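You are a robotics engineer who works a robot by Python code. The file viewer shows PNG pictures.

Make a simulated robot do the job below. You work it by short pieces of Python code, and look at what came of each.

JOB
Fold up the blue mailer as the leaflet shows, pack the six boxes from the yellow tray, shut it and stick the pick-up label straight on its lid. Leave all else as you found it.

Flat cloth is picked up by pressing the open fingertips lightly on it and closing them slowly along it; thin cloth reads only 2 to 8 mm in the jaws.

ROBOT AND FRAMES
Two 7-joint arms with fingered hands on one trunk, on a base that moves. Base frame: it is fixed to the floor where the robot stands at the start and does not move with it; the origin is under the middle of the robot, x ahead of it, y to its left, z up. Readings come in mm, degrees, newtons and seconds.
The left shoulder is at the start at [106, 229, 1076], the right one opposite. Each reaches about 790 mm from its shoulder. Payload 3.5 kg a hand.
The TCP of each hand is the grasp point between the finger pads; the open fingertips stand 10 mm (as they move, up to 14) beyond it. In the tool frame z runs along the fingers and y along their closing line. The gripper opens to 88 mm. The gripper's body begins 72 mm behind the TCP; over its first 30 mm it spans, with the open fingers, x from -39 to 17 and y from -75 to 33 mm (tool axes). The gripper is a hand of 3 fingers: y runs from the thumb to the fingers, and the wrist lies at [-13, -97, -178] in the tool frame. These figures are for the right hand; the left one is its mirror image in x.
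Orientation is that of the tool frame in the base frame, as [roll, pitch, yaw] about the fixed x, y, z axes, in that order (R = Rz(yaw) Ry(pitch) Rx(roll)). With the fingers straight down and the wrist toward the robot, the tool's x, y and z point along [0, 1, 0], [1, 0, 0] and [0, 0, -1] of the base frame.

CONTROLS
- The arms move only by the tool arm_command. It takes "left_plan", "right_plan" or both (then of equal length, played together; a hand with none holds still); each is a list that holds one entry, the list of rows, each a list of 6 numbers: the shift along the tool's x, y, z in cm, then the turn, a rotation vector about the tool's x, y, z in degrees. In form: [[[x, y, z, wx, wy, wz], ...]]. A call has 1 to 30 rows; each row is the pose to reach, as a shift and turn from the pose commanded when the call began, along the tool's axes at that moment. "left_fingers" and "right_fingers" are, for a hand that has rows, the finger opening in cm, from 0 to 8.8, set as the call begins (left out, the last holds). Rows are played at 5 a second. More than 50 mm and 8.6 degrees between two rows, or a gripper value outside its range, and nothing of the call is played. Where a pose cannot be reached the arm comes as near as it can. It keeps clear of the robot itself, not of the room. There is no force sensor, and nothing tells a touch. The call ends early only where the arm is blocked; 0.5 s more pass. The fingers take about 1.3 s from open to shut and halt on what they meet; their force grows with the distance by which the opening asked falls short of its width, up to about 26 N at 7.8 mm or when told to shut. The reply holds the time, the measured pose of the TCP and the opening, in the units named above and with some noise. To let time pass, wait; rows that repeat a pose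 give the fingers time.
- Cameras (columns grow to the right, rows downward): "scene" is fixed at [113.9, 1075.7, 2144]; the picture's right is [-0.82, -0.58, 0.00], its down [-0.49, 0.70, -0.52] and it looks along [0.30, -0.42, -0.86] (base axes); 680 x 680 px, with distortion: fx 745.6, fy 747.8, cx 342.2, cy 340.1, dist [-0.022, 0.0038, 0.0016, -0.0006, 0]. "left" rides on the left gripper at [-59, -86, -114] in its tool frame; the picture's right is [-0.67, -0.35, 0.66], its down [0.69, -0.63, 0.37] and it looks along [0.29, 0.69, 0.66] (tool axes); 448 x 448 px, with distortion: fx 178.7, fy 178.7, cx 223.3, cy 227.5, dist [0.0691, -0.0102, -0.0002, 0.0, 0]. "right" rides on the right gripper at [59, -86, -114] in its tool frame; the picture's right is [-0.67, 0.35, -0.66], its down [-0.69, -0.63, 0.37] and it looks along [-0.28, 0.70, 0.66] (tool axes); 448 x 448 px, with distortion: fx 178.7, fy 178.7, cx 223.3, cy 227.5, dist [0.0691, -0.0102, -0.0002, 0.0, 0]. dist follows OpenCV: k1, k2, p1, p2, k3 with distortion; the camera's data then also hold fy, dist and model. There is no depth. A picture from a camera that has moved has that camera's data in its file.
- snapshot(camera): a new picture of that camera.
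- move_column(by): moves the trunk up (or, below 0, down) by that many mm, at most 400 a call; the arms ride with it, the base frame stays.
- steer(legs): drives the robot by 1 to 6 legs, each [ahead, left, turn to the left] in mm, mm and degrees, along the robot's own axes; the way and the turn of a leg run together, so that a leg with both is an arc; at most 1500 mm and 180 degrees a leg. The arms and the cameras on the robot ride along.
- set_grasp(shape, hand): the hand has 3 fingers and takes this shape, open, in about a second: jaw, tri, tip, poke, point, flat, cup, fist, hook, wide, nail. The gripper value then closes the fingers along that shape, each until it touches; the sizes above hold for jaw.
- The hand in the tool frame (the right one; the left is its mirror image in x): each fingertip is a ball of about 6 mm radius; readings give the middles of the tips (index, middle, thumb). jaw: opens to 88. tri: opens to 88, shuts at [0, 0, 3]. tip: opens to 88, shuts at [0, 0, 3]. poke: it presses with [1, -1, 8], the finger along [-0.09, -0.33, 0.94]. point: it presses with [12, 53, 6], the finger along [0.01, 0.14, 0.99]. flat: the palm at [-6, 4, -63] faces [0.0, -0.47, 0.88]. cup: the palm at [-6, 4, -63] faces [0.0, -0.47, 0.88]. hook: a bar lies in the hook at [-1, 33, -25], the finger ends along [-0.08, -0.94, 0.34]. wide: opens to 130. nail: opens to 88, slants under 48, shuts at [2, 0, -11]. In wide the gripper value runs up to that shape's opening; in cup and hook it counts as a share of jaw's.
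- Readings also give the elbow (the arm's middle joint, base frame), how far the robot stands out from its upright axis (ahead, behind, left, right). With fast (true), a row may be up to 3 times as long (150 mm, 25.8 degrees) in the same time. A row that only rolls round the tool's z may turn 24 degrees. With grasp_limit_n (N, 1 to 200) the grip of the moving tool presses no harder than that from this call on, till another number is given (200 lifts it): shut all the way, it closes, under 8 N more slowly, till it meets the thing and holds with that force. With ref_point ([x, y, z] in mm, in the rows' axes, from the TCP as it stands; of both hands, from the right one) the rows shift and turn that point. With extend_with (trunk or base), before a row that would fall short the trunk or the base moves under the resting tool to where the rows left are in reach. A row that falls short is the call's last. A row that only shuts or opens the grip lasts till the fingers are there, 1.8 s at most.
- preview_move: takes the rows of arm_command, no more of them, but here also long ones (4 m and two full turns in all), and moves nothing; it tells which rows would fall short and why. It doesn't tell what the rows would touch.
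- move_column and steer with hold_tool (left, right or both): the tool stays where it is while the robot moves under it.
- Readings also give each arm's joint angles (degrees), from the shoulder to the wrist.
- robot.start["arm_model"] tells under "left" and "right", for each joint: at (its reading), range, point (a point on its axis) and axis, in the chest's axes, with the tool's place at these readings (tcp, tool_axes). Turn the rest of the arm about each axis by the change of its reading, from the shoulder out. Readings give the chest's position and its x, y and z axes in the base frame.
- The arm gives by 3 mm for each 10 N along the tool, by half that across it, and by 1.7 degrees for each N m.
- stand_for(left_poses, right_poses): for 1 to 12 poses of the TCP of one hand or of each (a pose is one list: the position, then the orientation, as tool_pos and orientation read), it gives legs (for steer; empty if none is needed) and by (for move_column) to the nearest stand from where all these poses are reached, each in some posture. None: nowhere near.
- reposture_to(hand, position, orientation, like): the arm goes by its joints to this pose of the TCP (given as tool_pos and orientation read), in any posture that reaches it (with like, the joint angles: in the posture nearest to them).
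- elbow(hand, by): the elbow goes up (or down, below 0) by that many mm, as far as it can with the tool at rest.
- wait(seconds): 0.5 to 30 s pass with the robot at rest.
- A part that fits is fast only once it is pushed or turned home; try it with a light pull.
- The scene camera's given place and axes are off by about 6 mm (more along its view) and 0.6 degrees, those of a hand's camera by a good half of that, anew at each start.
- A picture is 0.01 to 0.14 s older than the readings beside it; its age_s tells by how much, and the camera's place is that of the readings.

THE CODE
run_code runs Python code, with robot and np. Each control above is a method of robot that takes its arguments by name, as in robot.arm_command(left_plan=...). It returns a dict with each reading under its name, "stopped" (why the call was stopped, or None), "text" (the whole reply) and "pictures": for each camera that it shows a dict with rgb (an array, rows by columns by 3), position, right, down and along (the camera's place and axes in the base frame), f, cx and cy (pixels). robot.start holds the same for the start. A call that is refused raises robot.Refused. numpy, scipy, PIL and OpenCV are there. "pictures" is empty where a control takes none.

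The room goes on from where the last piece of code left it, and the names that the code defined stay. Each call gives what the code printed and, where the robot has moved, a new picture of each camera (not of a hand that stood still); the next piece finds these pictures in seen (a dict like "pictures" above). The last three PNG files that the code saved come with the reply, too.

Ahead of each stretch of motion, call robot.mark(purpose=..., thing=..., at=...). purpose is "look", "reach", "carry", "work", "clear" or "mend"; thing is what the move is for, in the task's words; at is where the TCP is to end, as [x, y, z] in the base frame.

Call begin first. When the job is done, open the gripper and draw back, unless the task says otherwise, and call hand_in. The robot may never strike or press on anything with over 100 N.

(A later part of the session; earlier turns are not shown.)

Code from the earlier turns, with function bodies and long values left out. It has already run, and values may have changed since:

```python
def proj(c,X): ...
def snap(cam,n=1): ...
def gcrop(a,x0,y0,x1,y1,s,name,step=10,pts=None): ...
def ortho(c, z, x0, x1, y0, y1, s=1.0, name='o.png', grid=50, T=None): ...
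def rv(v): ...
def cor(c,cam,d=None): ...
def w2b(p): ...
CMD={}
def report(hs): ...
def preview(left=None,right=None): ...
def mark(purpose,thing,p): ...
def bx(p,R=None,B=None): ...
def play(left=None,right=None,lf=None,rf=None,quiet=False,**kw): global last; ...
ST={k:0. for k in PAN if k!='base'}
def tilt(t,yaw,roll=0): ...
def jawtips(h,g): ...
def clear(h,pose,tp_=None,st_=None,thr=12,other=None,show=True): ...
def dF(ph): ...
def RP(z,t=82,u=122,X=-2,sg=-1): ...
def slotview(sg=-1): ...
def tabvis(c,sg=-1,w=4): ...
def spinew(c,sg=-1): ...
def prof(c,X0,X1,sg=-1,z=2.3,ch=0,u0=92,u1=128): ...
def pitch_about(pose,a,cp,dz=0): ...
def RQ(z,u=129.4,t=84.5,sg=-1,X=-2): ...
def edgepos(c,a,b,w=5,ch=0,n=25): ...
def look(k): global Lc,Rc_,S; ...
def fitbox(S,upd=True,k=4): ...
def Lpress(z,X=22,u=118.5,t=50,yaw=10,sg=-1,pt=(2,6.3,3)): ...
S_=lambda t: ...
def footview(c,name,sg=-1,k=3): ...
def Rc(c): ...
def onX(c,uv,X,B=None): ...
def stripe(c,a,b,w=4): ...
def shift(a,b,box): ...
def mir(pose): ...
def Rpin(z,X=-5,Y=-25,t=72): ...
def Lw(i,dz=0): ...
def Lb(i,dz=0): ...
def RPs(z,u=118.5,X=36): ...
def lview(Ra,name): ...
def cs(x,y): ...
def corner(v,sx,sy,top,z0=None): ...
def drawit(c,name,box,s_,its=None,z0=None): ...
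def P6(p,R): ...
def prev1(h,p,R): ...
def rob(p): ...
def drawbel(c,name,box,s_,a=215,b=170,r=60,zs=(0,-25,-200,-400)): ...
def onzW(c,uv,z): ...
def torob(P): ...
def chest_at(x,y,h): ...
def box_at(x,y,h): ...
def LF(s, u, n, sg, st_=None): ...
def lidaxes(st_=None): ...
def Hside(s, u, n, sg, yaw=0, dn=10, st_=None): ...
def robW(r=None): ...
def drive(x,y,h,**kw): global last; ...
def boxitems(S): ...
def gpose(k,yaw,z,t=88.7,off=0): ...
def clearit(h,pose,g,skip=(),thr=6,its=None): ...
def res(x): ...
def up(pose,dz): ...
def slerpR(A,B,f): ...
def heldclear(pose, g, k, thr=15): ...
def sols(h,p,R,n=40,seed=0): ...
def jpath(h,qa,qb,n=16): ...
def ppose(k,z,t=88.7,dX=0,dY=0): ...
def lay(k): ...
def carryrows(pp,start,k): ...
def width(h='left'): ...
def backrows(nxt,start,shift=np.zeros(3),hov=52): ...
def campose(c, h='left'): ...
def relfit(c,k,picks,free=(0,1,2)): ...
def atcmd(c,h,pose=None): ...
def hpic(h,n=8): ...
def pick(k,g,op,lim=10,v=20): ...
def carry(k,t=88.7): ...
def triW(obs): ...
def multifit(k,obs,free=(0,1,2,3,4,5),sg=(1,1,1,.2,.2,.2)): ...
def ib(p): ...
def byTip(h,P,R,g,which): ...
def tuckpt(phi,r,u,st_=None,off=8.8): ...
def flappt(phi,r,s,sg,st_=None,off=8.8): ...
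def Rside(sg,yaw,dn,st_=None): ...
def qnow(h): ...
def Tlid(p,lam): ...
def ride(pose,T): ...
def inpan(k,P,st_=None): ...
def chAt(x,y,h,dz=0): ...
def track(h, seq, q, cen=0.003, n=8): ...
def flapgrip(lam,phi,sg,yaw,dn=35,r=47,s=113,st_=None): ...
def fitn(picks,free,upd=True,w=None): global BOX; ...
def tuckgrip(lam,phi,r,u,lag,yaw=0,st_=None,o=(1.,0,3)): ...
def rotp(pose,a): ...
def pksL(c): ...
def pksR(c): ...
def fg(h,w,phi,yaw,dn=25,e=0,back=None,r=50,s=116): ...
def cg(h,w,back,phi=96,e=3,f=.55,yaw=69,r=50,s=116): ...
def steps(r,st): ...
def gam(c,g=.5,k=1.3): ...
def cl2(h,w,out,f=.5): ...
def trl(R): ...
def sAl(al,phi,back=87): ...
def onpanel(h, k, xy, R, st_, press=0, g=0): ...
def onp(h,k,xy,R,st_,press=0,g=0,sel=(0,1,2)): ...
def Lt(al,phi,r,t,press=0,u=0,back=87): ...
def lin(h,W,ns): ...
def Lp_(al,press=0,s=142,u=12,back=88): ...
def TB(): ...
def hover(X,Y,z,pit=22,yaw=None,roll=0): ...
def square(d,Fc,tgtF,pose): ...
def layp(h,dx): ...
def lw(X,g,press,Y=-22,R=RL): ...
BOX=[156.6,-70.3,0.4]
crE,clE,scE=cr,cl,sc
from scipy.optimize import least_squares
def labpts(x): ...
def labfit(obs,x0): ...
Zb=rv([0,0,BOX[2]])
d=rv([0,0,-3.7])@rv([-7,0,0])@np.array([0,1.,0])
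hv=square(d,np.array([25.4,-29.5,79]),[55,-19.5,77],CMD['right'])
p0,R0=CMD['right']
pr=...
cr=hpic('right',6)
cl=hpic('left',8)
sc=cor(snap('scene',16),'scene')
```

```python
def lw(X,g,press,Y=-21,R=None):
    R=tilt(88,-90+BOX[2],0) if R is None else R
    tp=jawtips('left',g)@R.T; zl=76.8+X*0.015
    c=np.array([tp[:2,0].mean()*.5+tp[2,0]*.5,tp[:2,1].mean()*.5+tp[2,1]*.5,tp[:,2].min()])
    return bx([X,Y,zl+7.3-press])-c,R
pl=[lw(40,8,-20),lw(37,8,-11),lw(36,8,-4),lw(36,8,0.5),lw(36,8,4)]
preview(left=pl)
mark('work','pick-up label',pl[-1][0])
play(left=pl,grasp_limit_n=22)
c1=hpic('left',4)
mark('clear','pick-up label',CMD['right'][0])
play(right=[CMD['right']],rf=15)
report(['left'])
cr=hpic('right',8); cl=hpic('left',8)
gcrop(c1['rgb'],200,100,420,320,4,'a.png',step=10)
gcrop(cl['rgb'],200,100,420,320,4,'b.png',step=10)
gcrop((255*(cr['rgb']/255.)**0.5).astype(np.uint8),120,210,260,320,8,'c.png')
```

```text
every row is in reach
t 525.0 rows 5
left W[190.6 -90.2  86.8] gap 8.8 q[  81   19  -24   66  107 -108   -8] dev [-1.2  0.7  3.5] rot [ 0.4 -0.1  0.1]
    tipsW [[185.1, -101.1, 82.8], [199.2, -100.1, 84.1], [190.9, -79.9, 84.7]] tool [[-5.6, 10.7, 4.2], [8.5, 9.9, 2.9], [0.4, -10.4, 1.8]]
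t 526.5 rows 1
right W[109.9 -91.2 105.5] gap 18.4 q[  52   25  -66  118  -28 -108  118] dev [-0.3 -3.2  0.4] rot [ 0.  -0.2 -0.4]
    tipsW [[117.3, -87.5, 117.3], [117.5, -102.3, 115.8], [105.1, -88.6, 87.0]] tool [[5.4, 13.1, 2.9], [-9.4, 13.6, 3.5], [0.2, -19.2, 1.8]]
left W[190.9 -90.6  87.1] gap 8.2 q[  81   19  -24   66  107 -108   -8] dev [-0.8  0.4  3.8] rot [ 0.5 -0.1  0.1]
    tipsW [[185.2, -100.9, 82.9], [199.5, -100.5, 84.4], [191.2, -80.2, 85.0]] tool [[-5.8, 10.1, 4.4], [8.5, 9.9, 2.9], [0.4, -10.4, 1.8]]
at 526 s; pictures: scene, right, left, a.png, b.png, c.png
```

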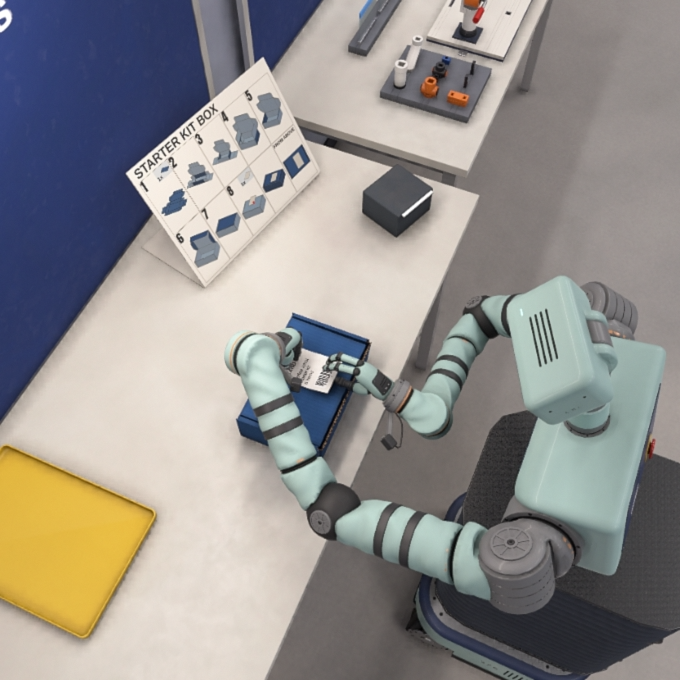

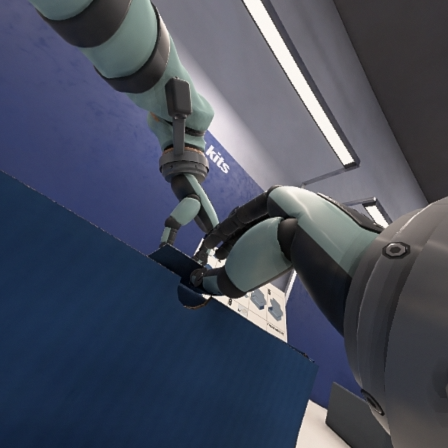

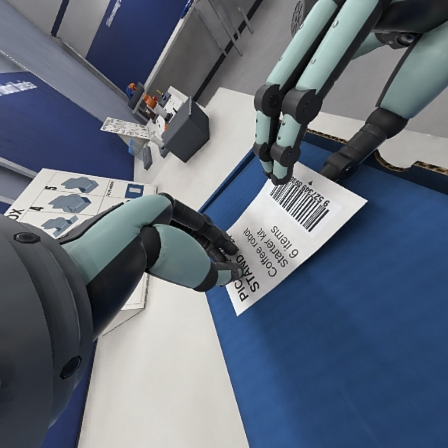

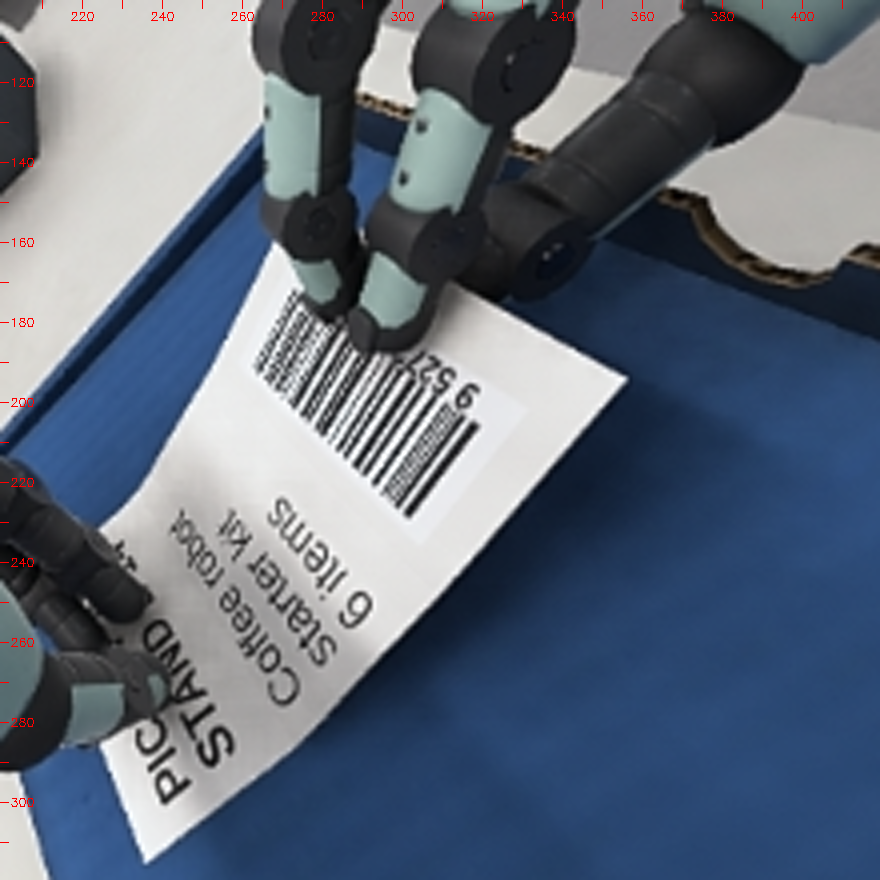

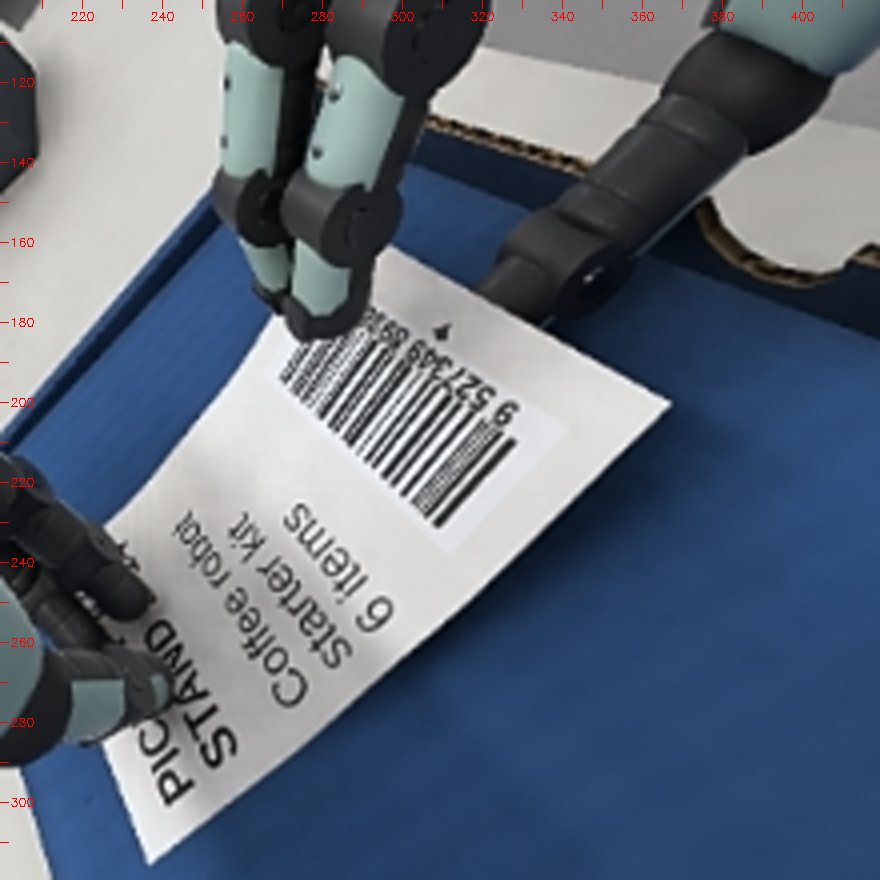

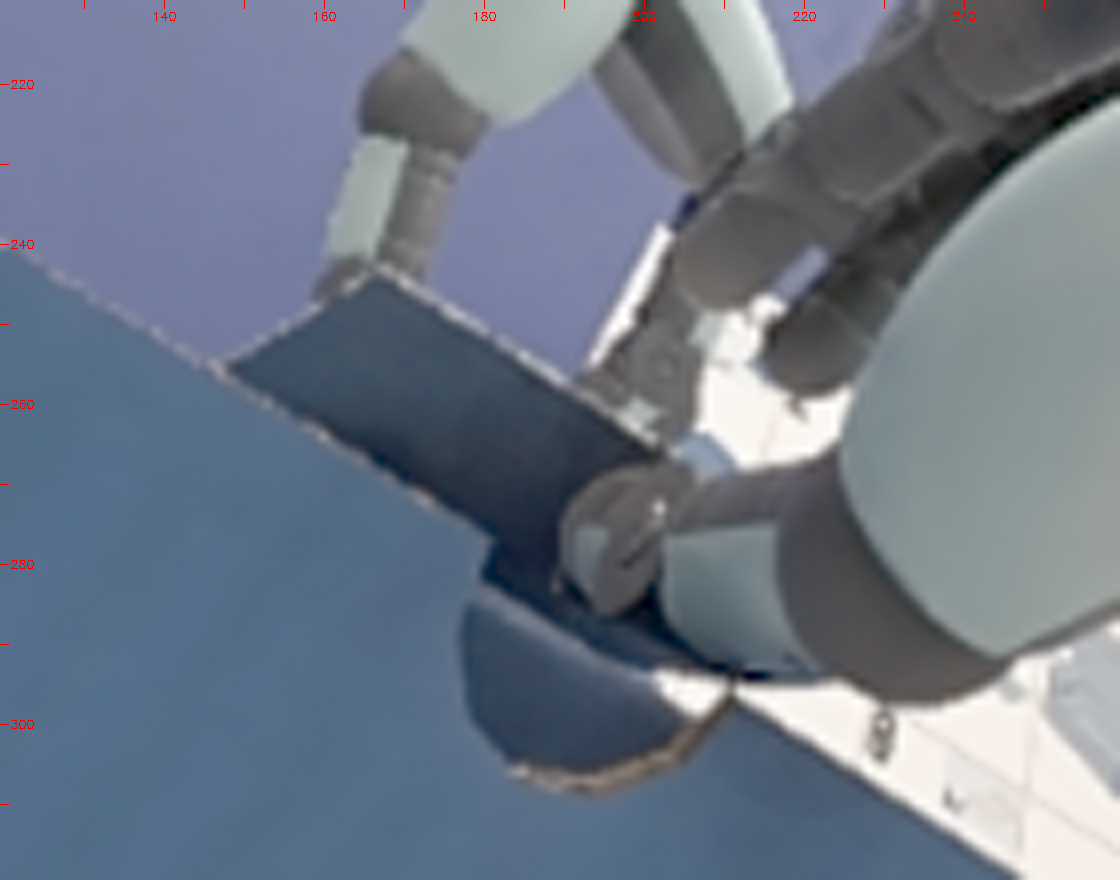

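```python
p0,R0=CMD['right']; ex=Zb@np.array([1.,0,0])
pr=[(p0+[0,0,1.5]-3*ex,R0),(p0+[0,0,2.5]-8*ex,R0),(p0+[0,0,3]-13*ex,R0),(p0+[0,0,3]-17*ex,R0)]
mark('clear','pick-up label',pr[-1][0])
play(right=pr); report(['left'])
cl=hpic('left',8)
gcrop(cl['rgb'],200,100,420,320,4,'b.png',step=10)
```

```text
t 528.5 rows 4
right W[ 92.  -91.6 107.1] gap 12.4 q[  52   25  -67  121  -28 -111  117] dev [-1.2 -3.5 -1. ] rot [ 0.1 -0.2 -0.2]
    tipsW [[99.4, -87.9, 118.9], [99.6, -102.7, 117.3], [89.9, -89.4, 93.4]] tool [[5.4, 13.1, 2.9], [-9.4, 13.6, 3.5], [0.4, -13.7, 2.8]]
left W[191.  -91.9  87.1] gap 8.8 q[  81   19  -24   66  107 -108   -8] dev [-0.8 -1.   3.8] rot [0.4 0.  0.2]
    tipsW [[186.0, -102.4, 83.8], [199.6, -101.8, 84.4], [188.7, -82.2, 84.8]] tool [[-5.1, 10.3, 3.5], [8.5, 9.9, 2.9], [-2.1, -9.8, 2.0]]
at 529 s; pictures: scene, right, b.png
```

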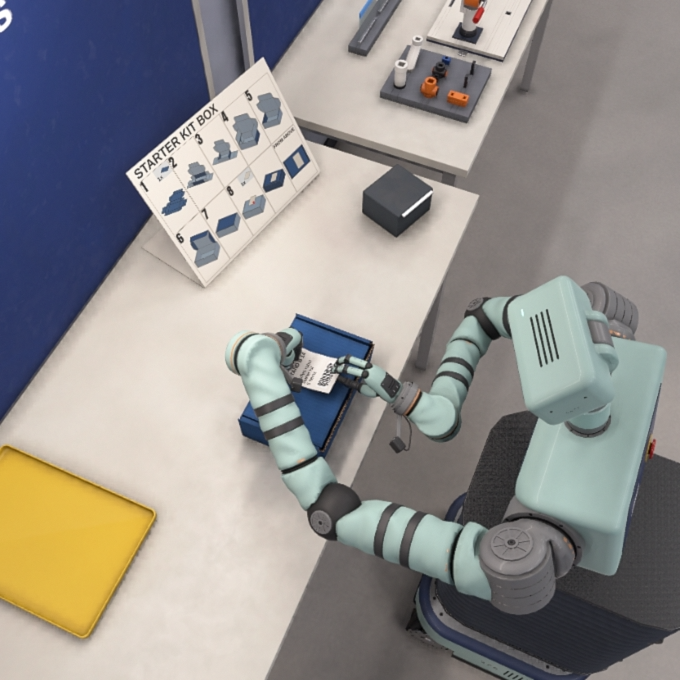

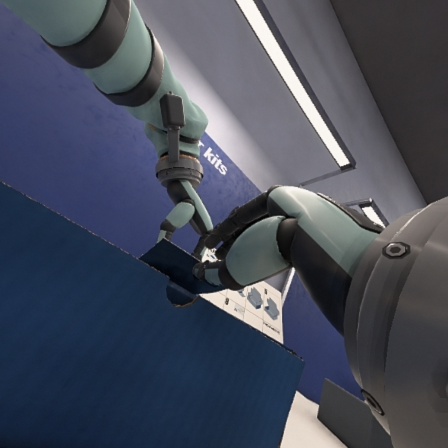

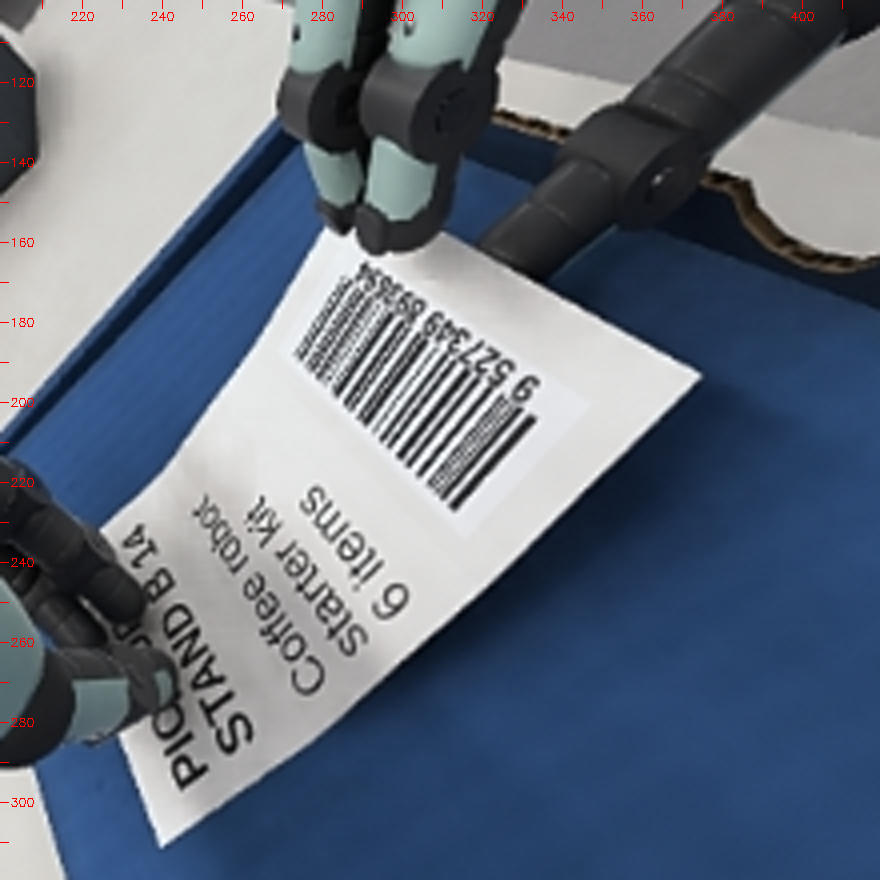

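```python
clF=atcmd(snap('left',12),'left',(CMD['left'][0]+[-1.5,-1,4.5],CMD['left'][1])); crF=hpic('right',16); scF=cor(snap('scene',24),'scene')
ortho(scF,76.5,-110,110,-150,150,3.5,'a.png',grid=20,T=TB())
ortho(clF,76.5,-110,110,-130,100,4.5,'b.png',grid=20,T=TB())
gcrop((255*(crF['rgb']/255.)**0.45).astype(np.uint8),140,225,250,315,10,'c.png',step=5)
```

```text
at 529 s; pictures: a.png, b.png, c.png
```

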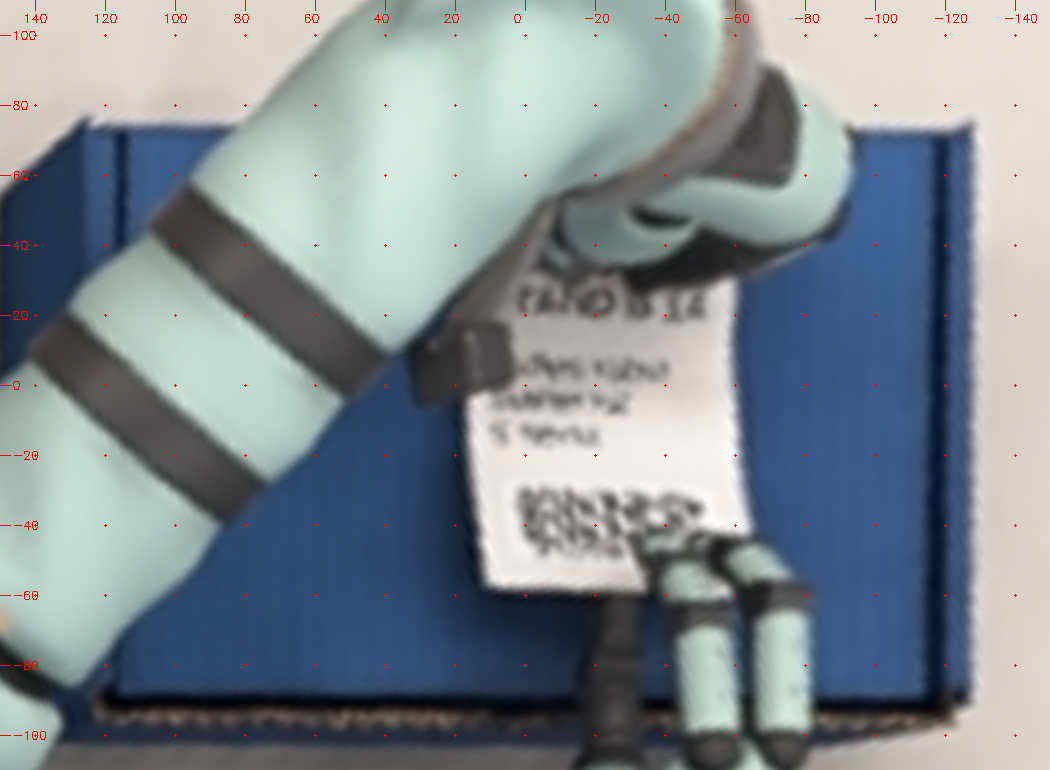

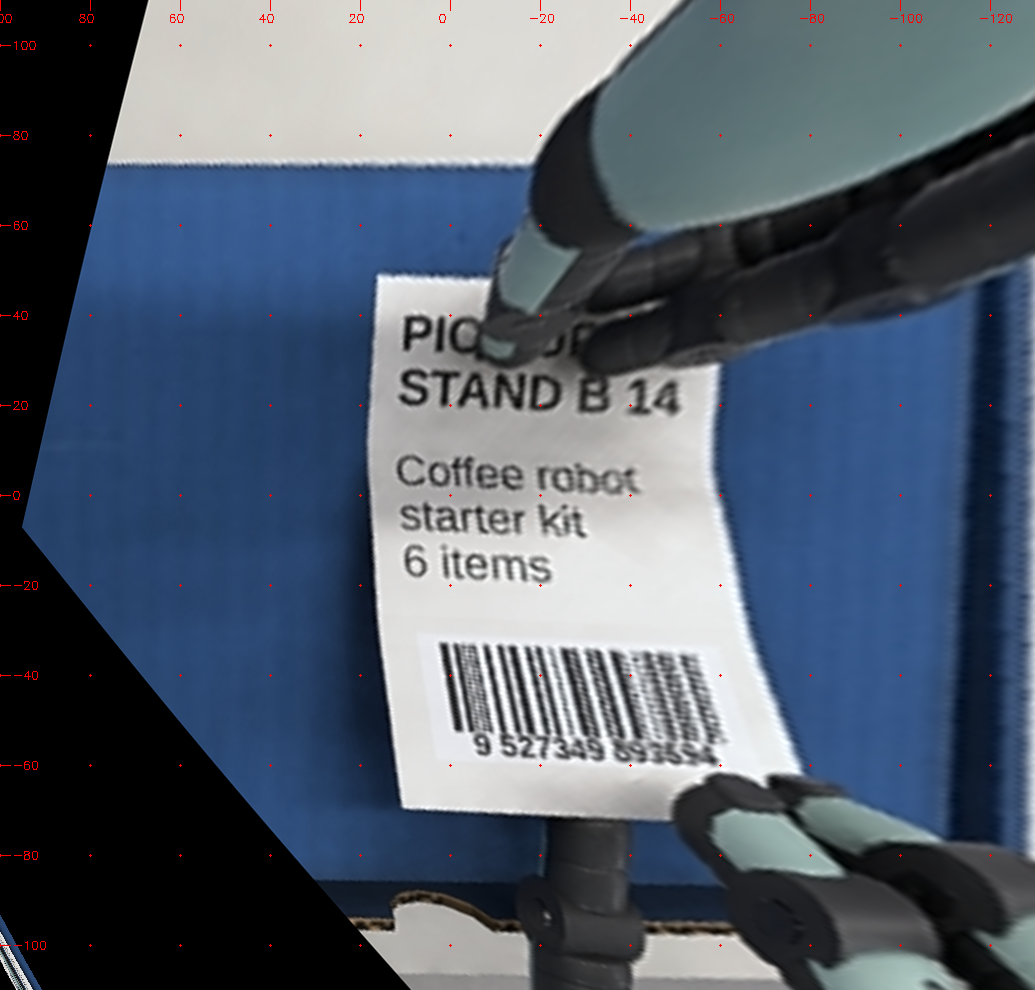

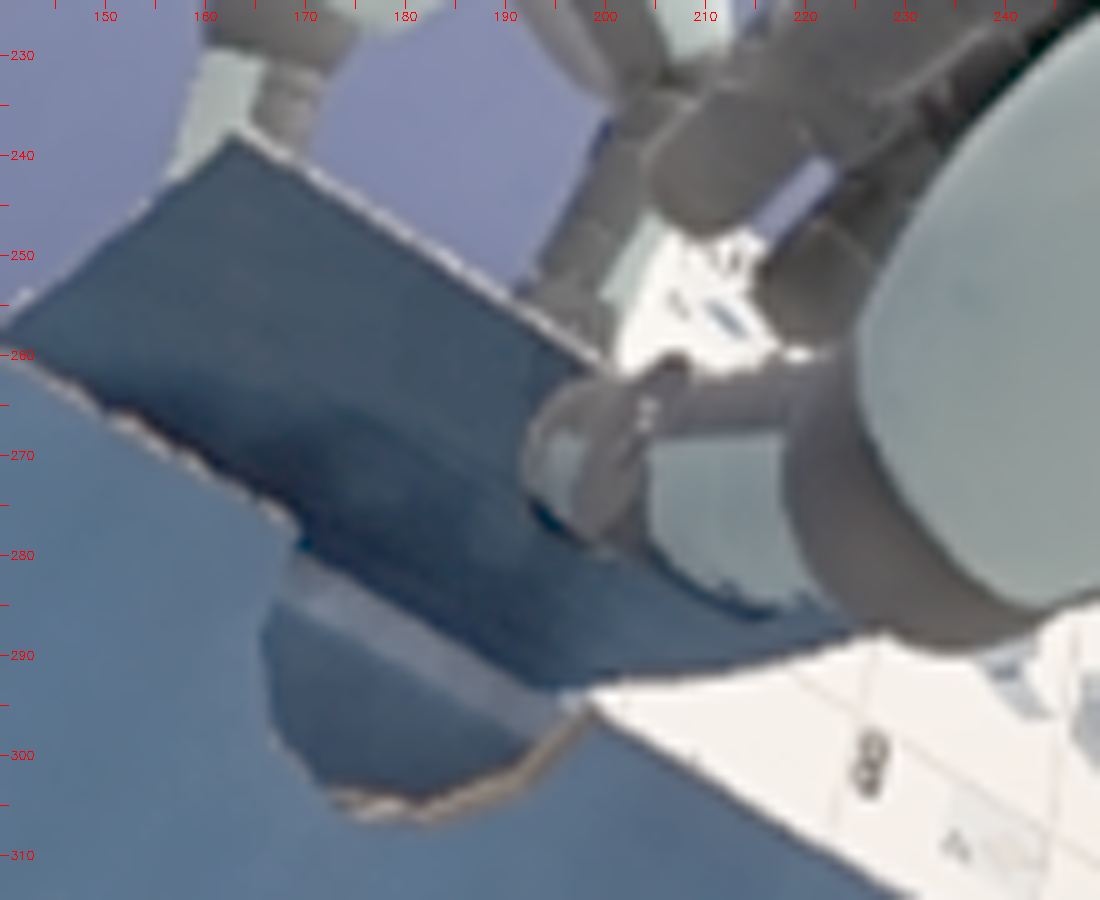

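```python
pL,RL_=CMD['left']; p0,R0=CMD['right']; ey=Zb@np.array([0,1.,0])
pl=[(pL+ey*.7*s,rv([0,0,3*s])@RL_) for s in (.4,.8,1)]
pr=[(p0-ey*3.8*s+ex*.8*s,R0) for s in (.4,.8,1)]
mark('mend','pick-up label',pl[-1][0])
play(left=pl,right=pr)
clG=atcmd(snap('left',8),'left',(CMD['left'][0]+[-1.5,-1,4.5],CMD['left'][1])); crG=hpic('right',8); scG=cor(snap('scene',16),'scene')
ortho(scG,76.5,-110,110,-150,150,3.5,'a.png',grid=20,T=TB())
ortho(clG,76.5,-110,110,-130,100,4.5,'b.png',grid=20,T=TB())
gcrop((255*(crG['rgb']/255.)**0.45).astype(np.uint8),140,225,250,315,8,'c.png',step=5)
```

```text
t 529.6 rows 3
left W[190.4 -89.   86. ] gap 6.9 q[  79   19  -24   68  105 -106   -5] dev [-1.3  1.3  2.7] rot [-0.1 -0.1  0.3]
    tipsW [[185.8, -94.2, 84.1], [199.8, -95.2, 83.6], [188.9, -85.8, 84.9]] tool [[-5.0, 4.9, 2.0], [8.9, 6.7, 2.6], [-1.3, -3.3, 0.9]]
right W[ 93.6 -94.1 108.7] gap 12.4 q[  51   26  -66  122  -28 -111  117] dev [-0.4 -2.2  0.6] rot [ 0.1 -0.  -0.5]
    tipsW [[101.1, -90.4, 120.5], [101.2, -105.2, 118.9], [91.5, -91.9, 95.0]] tool [[5.4, 13.1, 2.9], [-9.4, 13.6, 3.5], [0.4, -13.7, 2.8]]
at 530 s; pictures: scene, right, left, a.png, b.png, c.png
```

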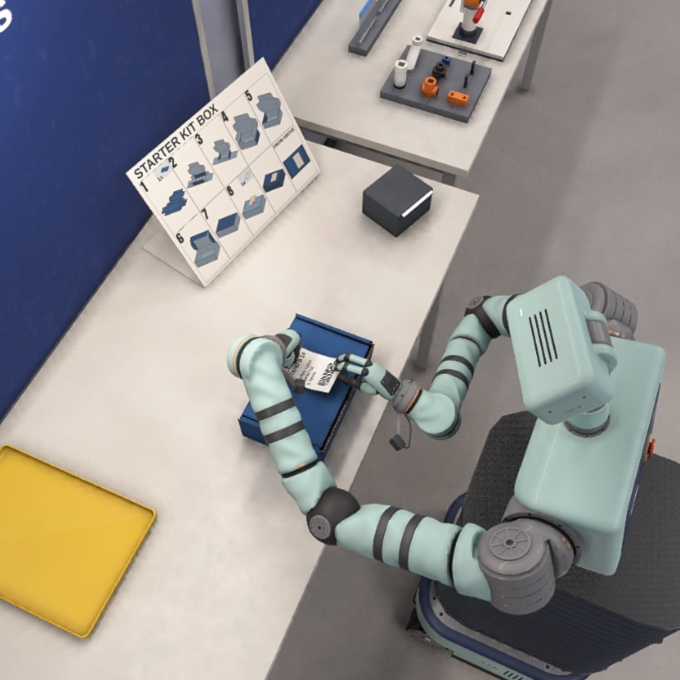

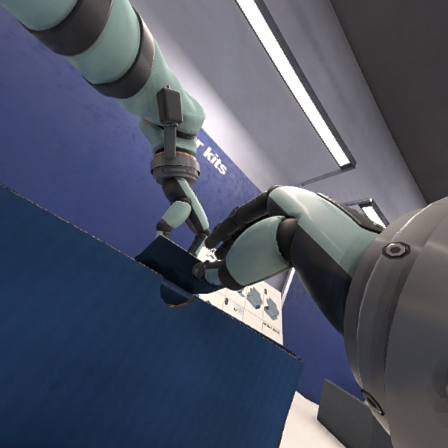

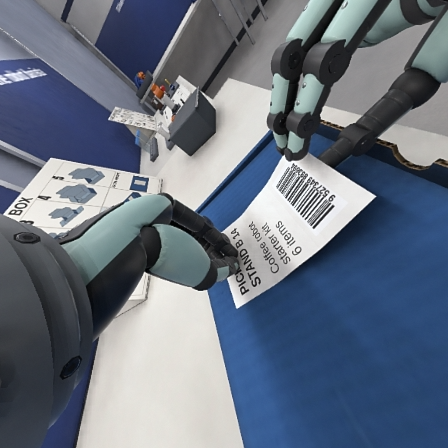

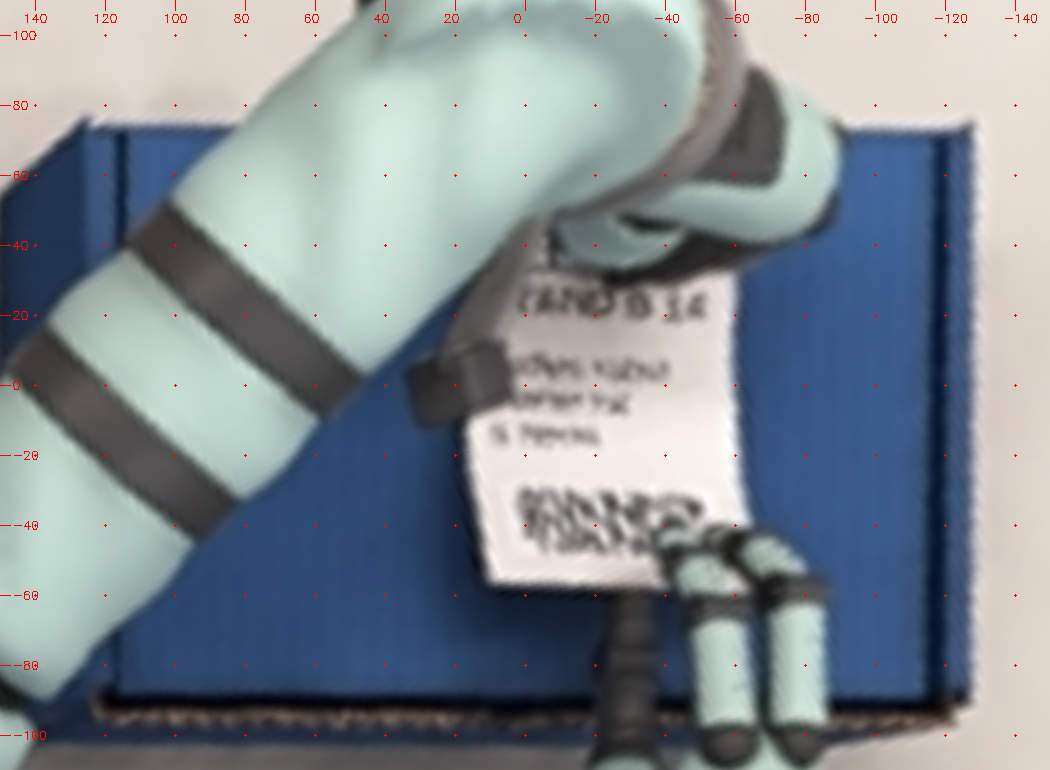

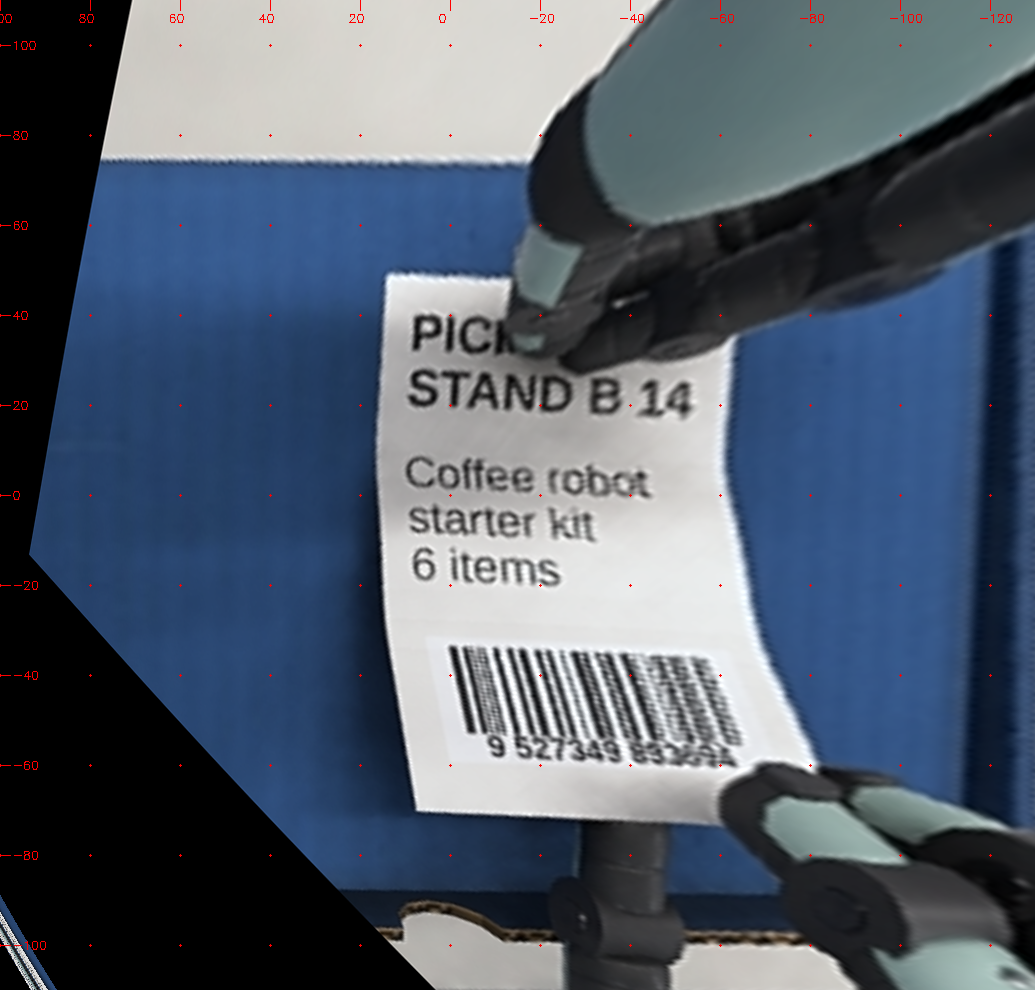

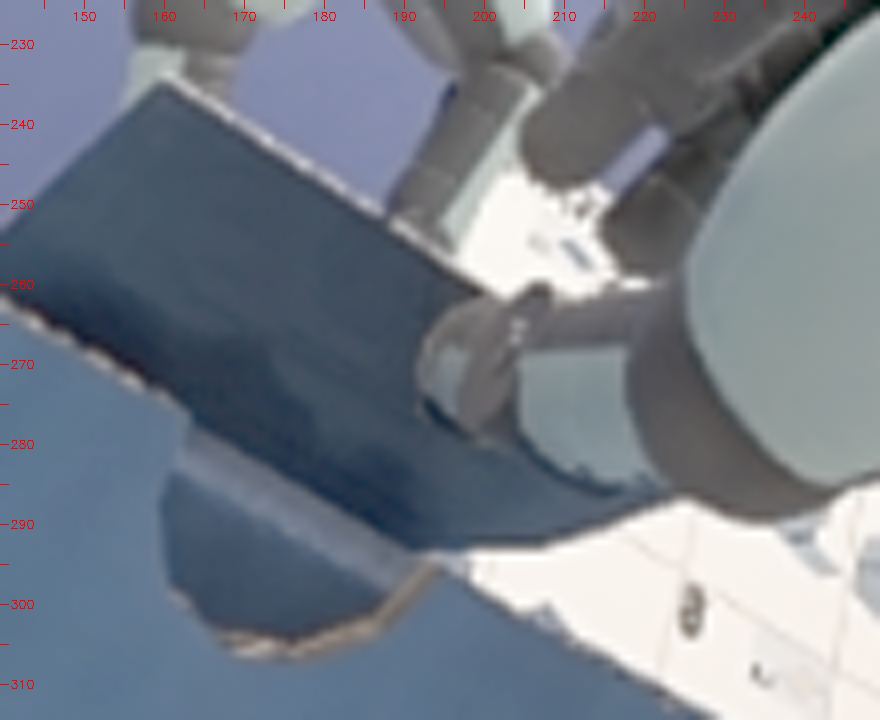

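```python
BOX=[151.3,-70.6,0.1]; ST['x'],ST['y'],ST['th']=BOX; Zb=rv([0,0,BOX[2]])
pL,RL_=CMD['left']; RL=tilt(88,-90+BOX[2],0)
pl=[(pL+[0,0,d],slerpR(RL_,RL,s)) for d,s in ((6,0),(14,.4),(22,1))]
mark('work','pick-up label',pl[-1][0])
play(left=pl)
clH=hpic('left',10); crH=hpic('right',8); scH=cor(snap('scene',16),'scene')
ortho(clH,76.5,-110,110,-130,100,4.5,'a.png',grid=20,T=TB())
gcrop(clH['rgb'],200,120,420,340,5,'b.png',step=10)
gcrop((255*(crH['rgb']/255.)**0.45).astype(np.uint8),130,215,250,315,8,'c.png',step=5)
```

```text
t 530.6 rows 3
left W[192.3 -92.1 104.7] gap 8.1 q[  82   19  -24   66  109 -109   -6] dev [ 0.6 -1.8 -0.6] rot [ 0.2 -0.2  0.3]
    tipsW [[187.2, -102.5, 101.6], [201.3, -101.5, 101.5], [192.6, -81.0, 101.5]] tool [[-5.2, 10.2, 3.4], [8.9, 9.4, 3.5], [0.3, -11.2, 2.8]]
at 531 s; pictures: scene, left, a.png, b.png, c.png
```

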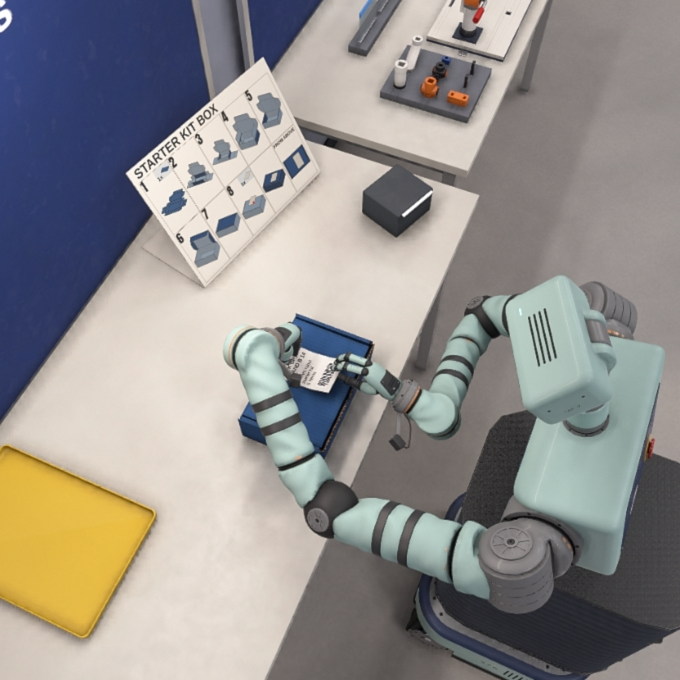

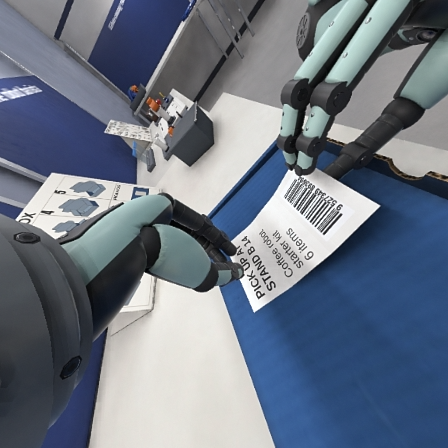

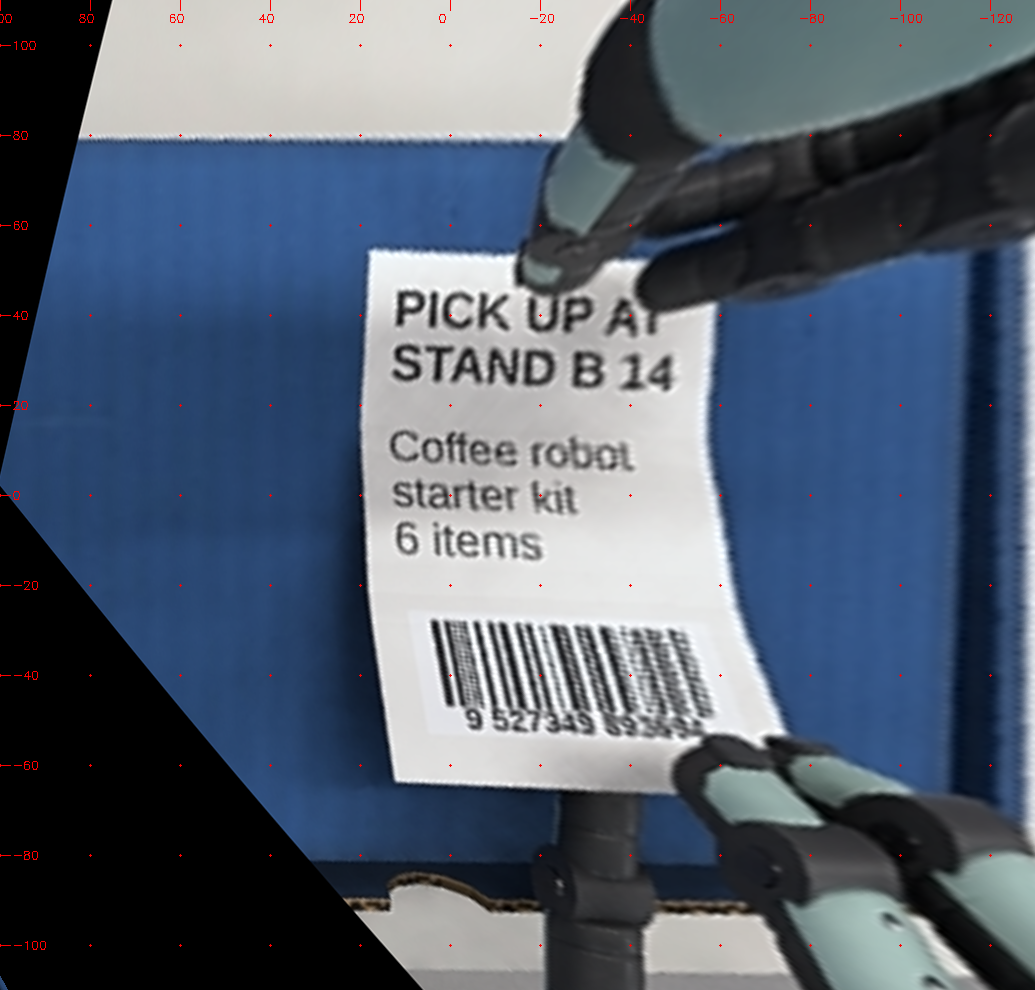

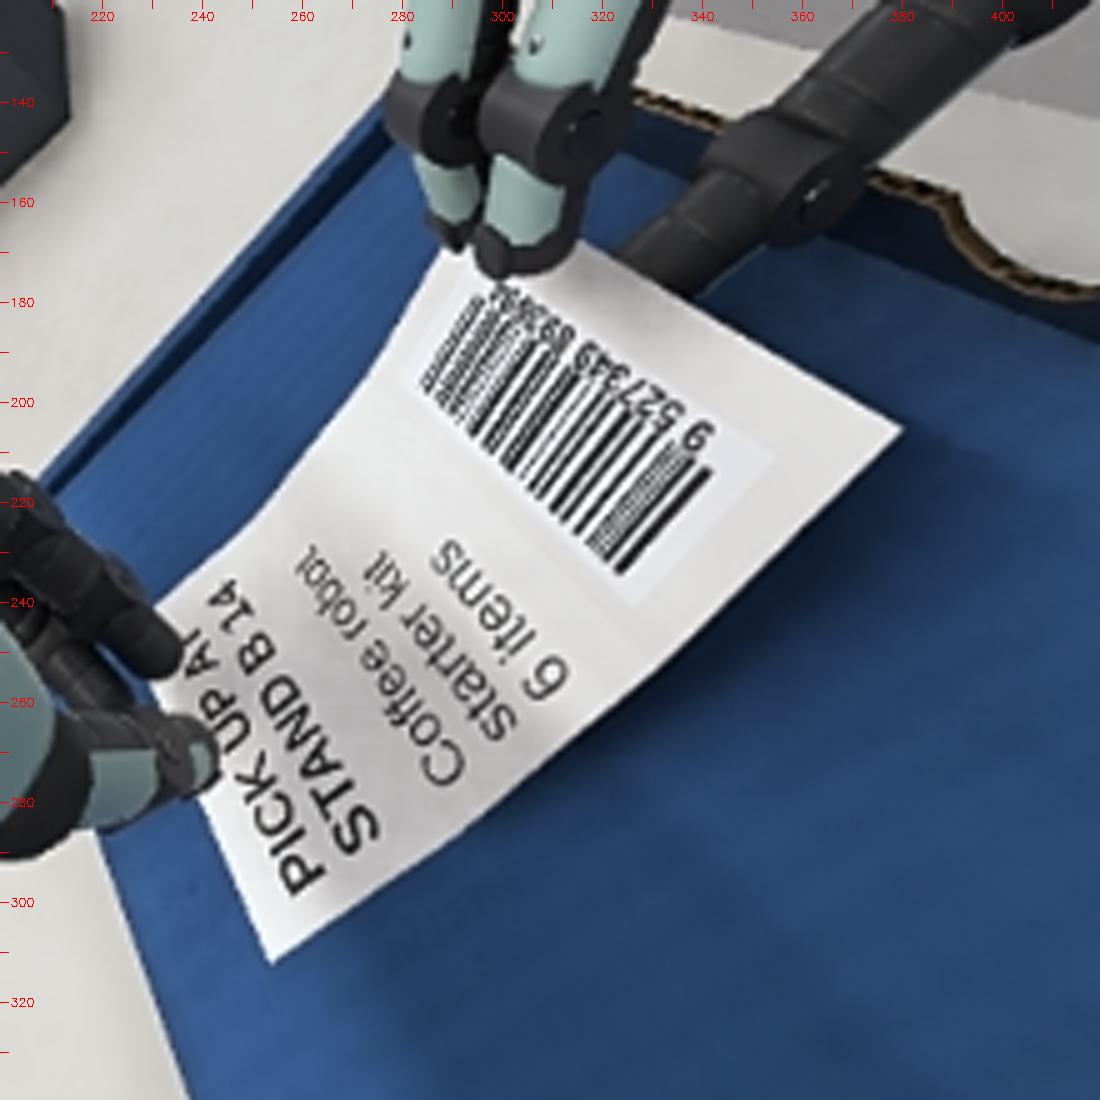

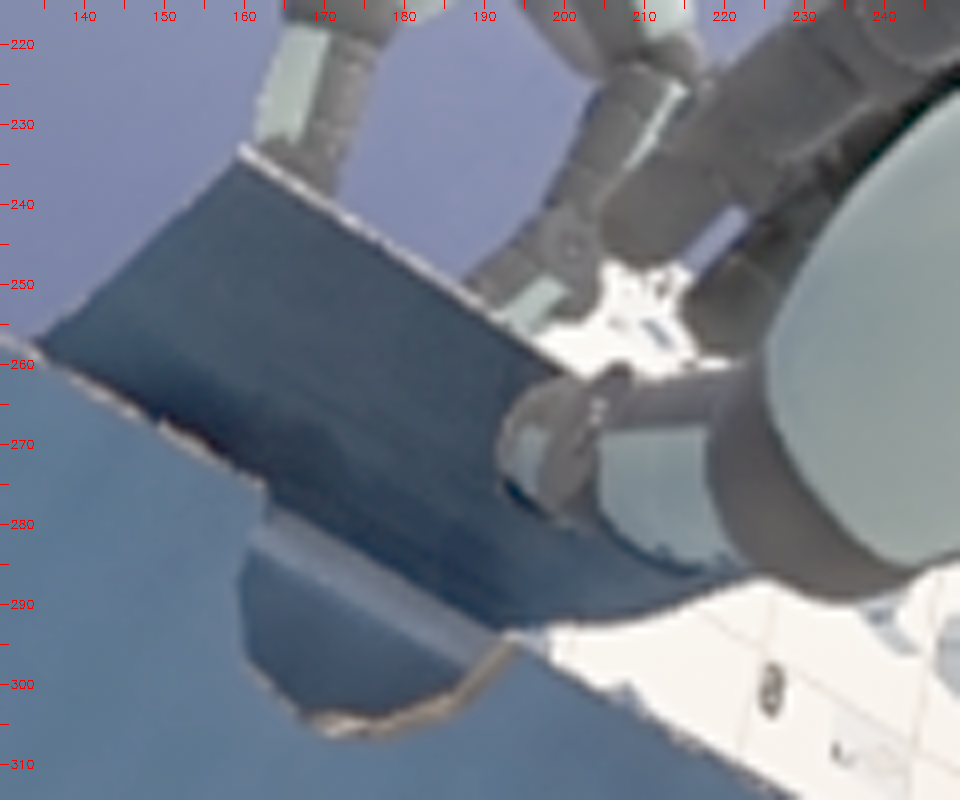

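```python
from scipy.ndimage import map_coordinates
def edge(c,z,a,b,half=4,n=25,ch=0):
    a=np.array(a,float);b=np.array(b,float);t=(b-a)/np.linalg.norm(b-a);nr=np.array([-t[1],t[0]]);s=np.arange(-half,half,.1);pts=[]
    for p in np.linspace(a,b,n):
        Q=np.array([w2b(bx([*(p+nr*k),z])) for k in s]);uv=proj(c,Q)
        v=map_coordinates(c['rgb'][...,ch].astype(float),[uv[:,1],uv[:,0]],order=1);g=np.abs(np.gradient(v));g=np.where(g>g.max()*.4,g,0)
        pts.append(p+nr*(g@s)/g.sum())
    pts=np.array(pts);m=pts.mean(0);d=np.linalg.svd(pts-m)[2][0];d*=np.sign(d@t)
    return np.degrees(np.arctan2(t[0]*d[1]-t[1]*d[0],t@d)).round(2),m.round(1),np.abs((pts-m)@[-d[1],d[0]]).max().round(2)
print('back',edge(clH,77,(79,70),(79,-24)))
print('front',edge(clH,75,(-82,25),(-82,-18),3))
print('far',edge(clH,77,(54,16),(54,-13)))
print('left',edge(clH,77,(52,19),(19,19)))
print('right',edge(clH,77,(40,-58),(18,-58)))
```

```text
back (np.float64(-0.2), array([78.7, 23. ]), np.float64(0.31))
front (np.float64(-0.1), array([-82.7,   3.5]), np.float64(2.2))
far (np.float64(-2.31), array([53.6,  1.5]), np.float64(0.42))
left (np.float64(-3.0), array([35.5, 19.1]), np.float64(0.15))
right (np.float64(-4.82), array([ 29. , -57.6]), np.float64(0.37))
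at 531 s; pictures: none, as the robot has not moved
```

```python
p0,R0=CMD['right']; ex=Zb@np.array([1.,0,0]); ey=Zb@np.array([0,1.,0])
pl=[lw(43,8,-9),lw(44,8,-2),lw(44,8,2),lw(44,8,3.5),lw(44,8,3.5),lw(44,8,3.5)]
pr=[(p0-ex*d+[0,0,dz],R0) for d,dz in ((0.5,0),(1.5,-.3),(3.5,-.8),(7,-1),(12,-1),(17,0))]
preview(left=pl,right=pr)
mark('clear','pick-up label',pr[-1][0])
play(left=pl,right=pr)
clI=atcmd(snap('left',8),'left',(CMD['left'][0]+[-.5,0,3.5],CMD['left'][1])); crI=hpic('right',8); scI=cor(snap('scene',16),'scene')
ortho(scI,76.5,-110,110,-150,150,3.5,'a.png',grid=20,T=TB())
ortho(clI,76.5,-110,110,-130,100,4.5,'b.png',grid=20,T=TB())
gcrop((255*(crI['rgb']/255.)**0.45).astype(np.uint8),130,215,250,315,8,'c.png',step=5)
```

```text
every row is in reach
t 532.4 rows 6
left W[194.1 -90.7  87.4] gap 9.6 q[  81   19  -24   65  107 -108   -9] dev [-0.3  0.7  3.5] rot [ 0.3 -0.2  0.4]
    tipsW [[189.0, -101.1, 84.2], [203.1, -100.1, 84.2], [193.8, -79.9, 85.4]] tool [[-5.2, 10.2, 3.4], [8.9, 9.4, 3.5], [-0.2, -10.9, 1.6]]
right W[ 76.5 -92.7 107.8] gap 12.2 q[  50   25  -68  124  -29 -112  116] dev [-0.5 -0.8 -0.3] rot [ 0.1 -0.2 -0.3]
    tipsW [[83.9, -89.0, 119.6], [84.1, -103.8, 118.0], [74.5, -90.5, 94.1]] tool [[5.4, 13.1, 2.9], [-9.4, 13.6, 3.5], [0.4, -13.7, 2.8]]
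at 532 s; pictures: scene, right, left, a.png, b.png, c.png
```

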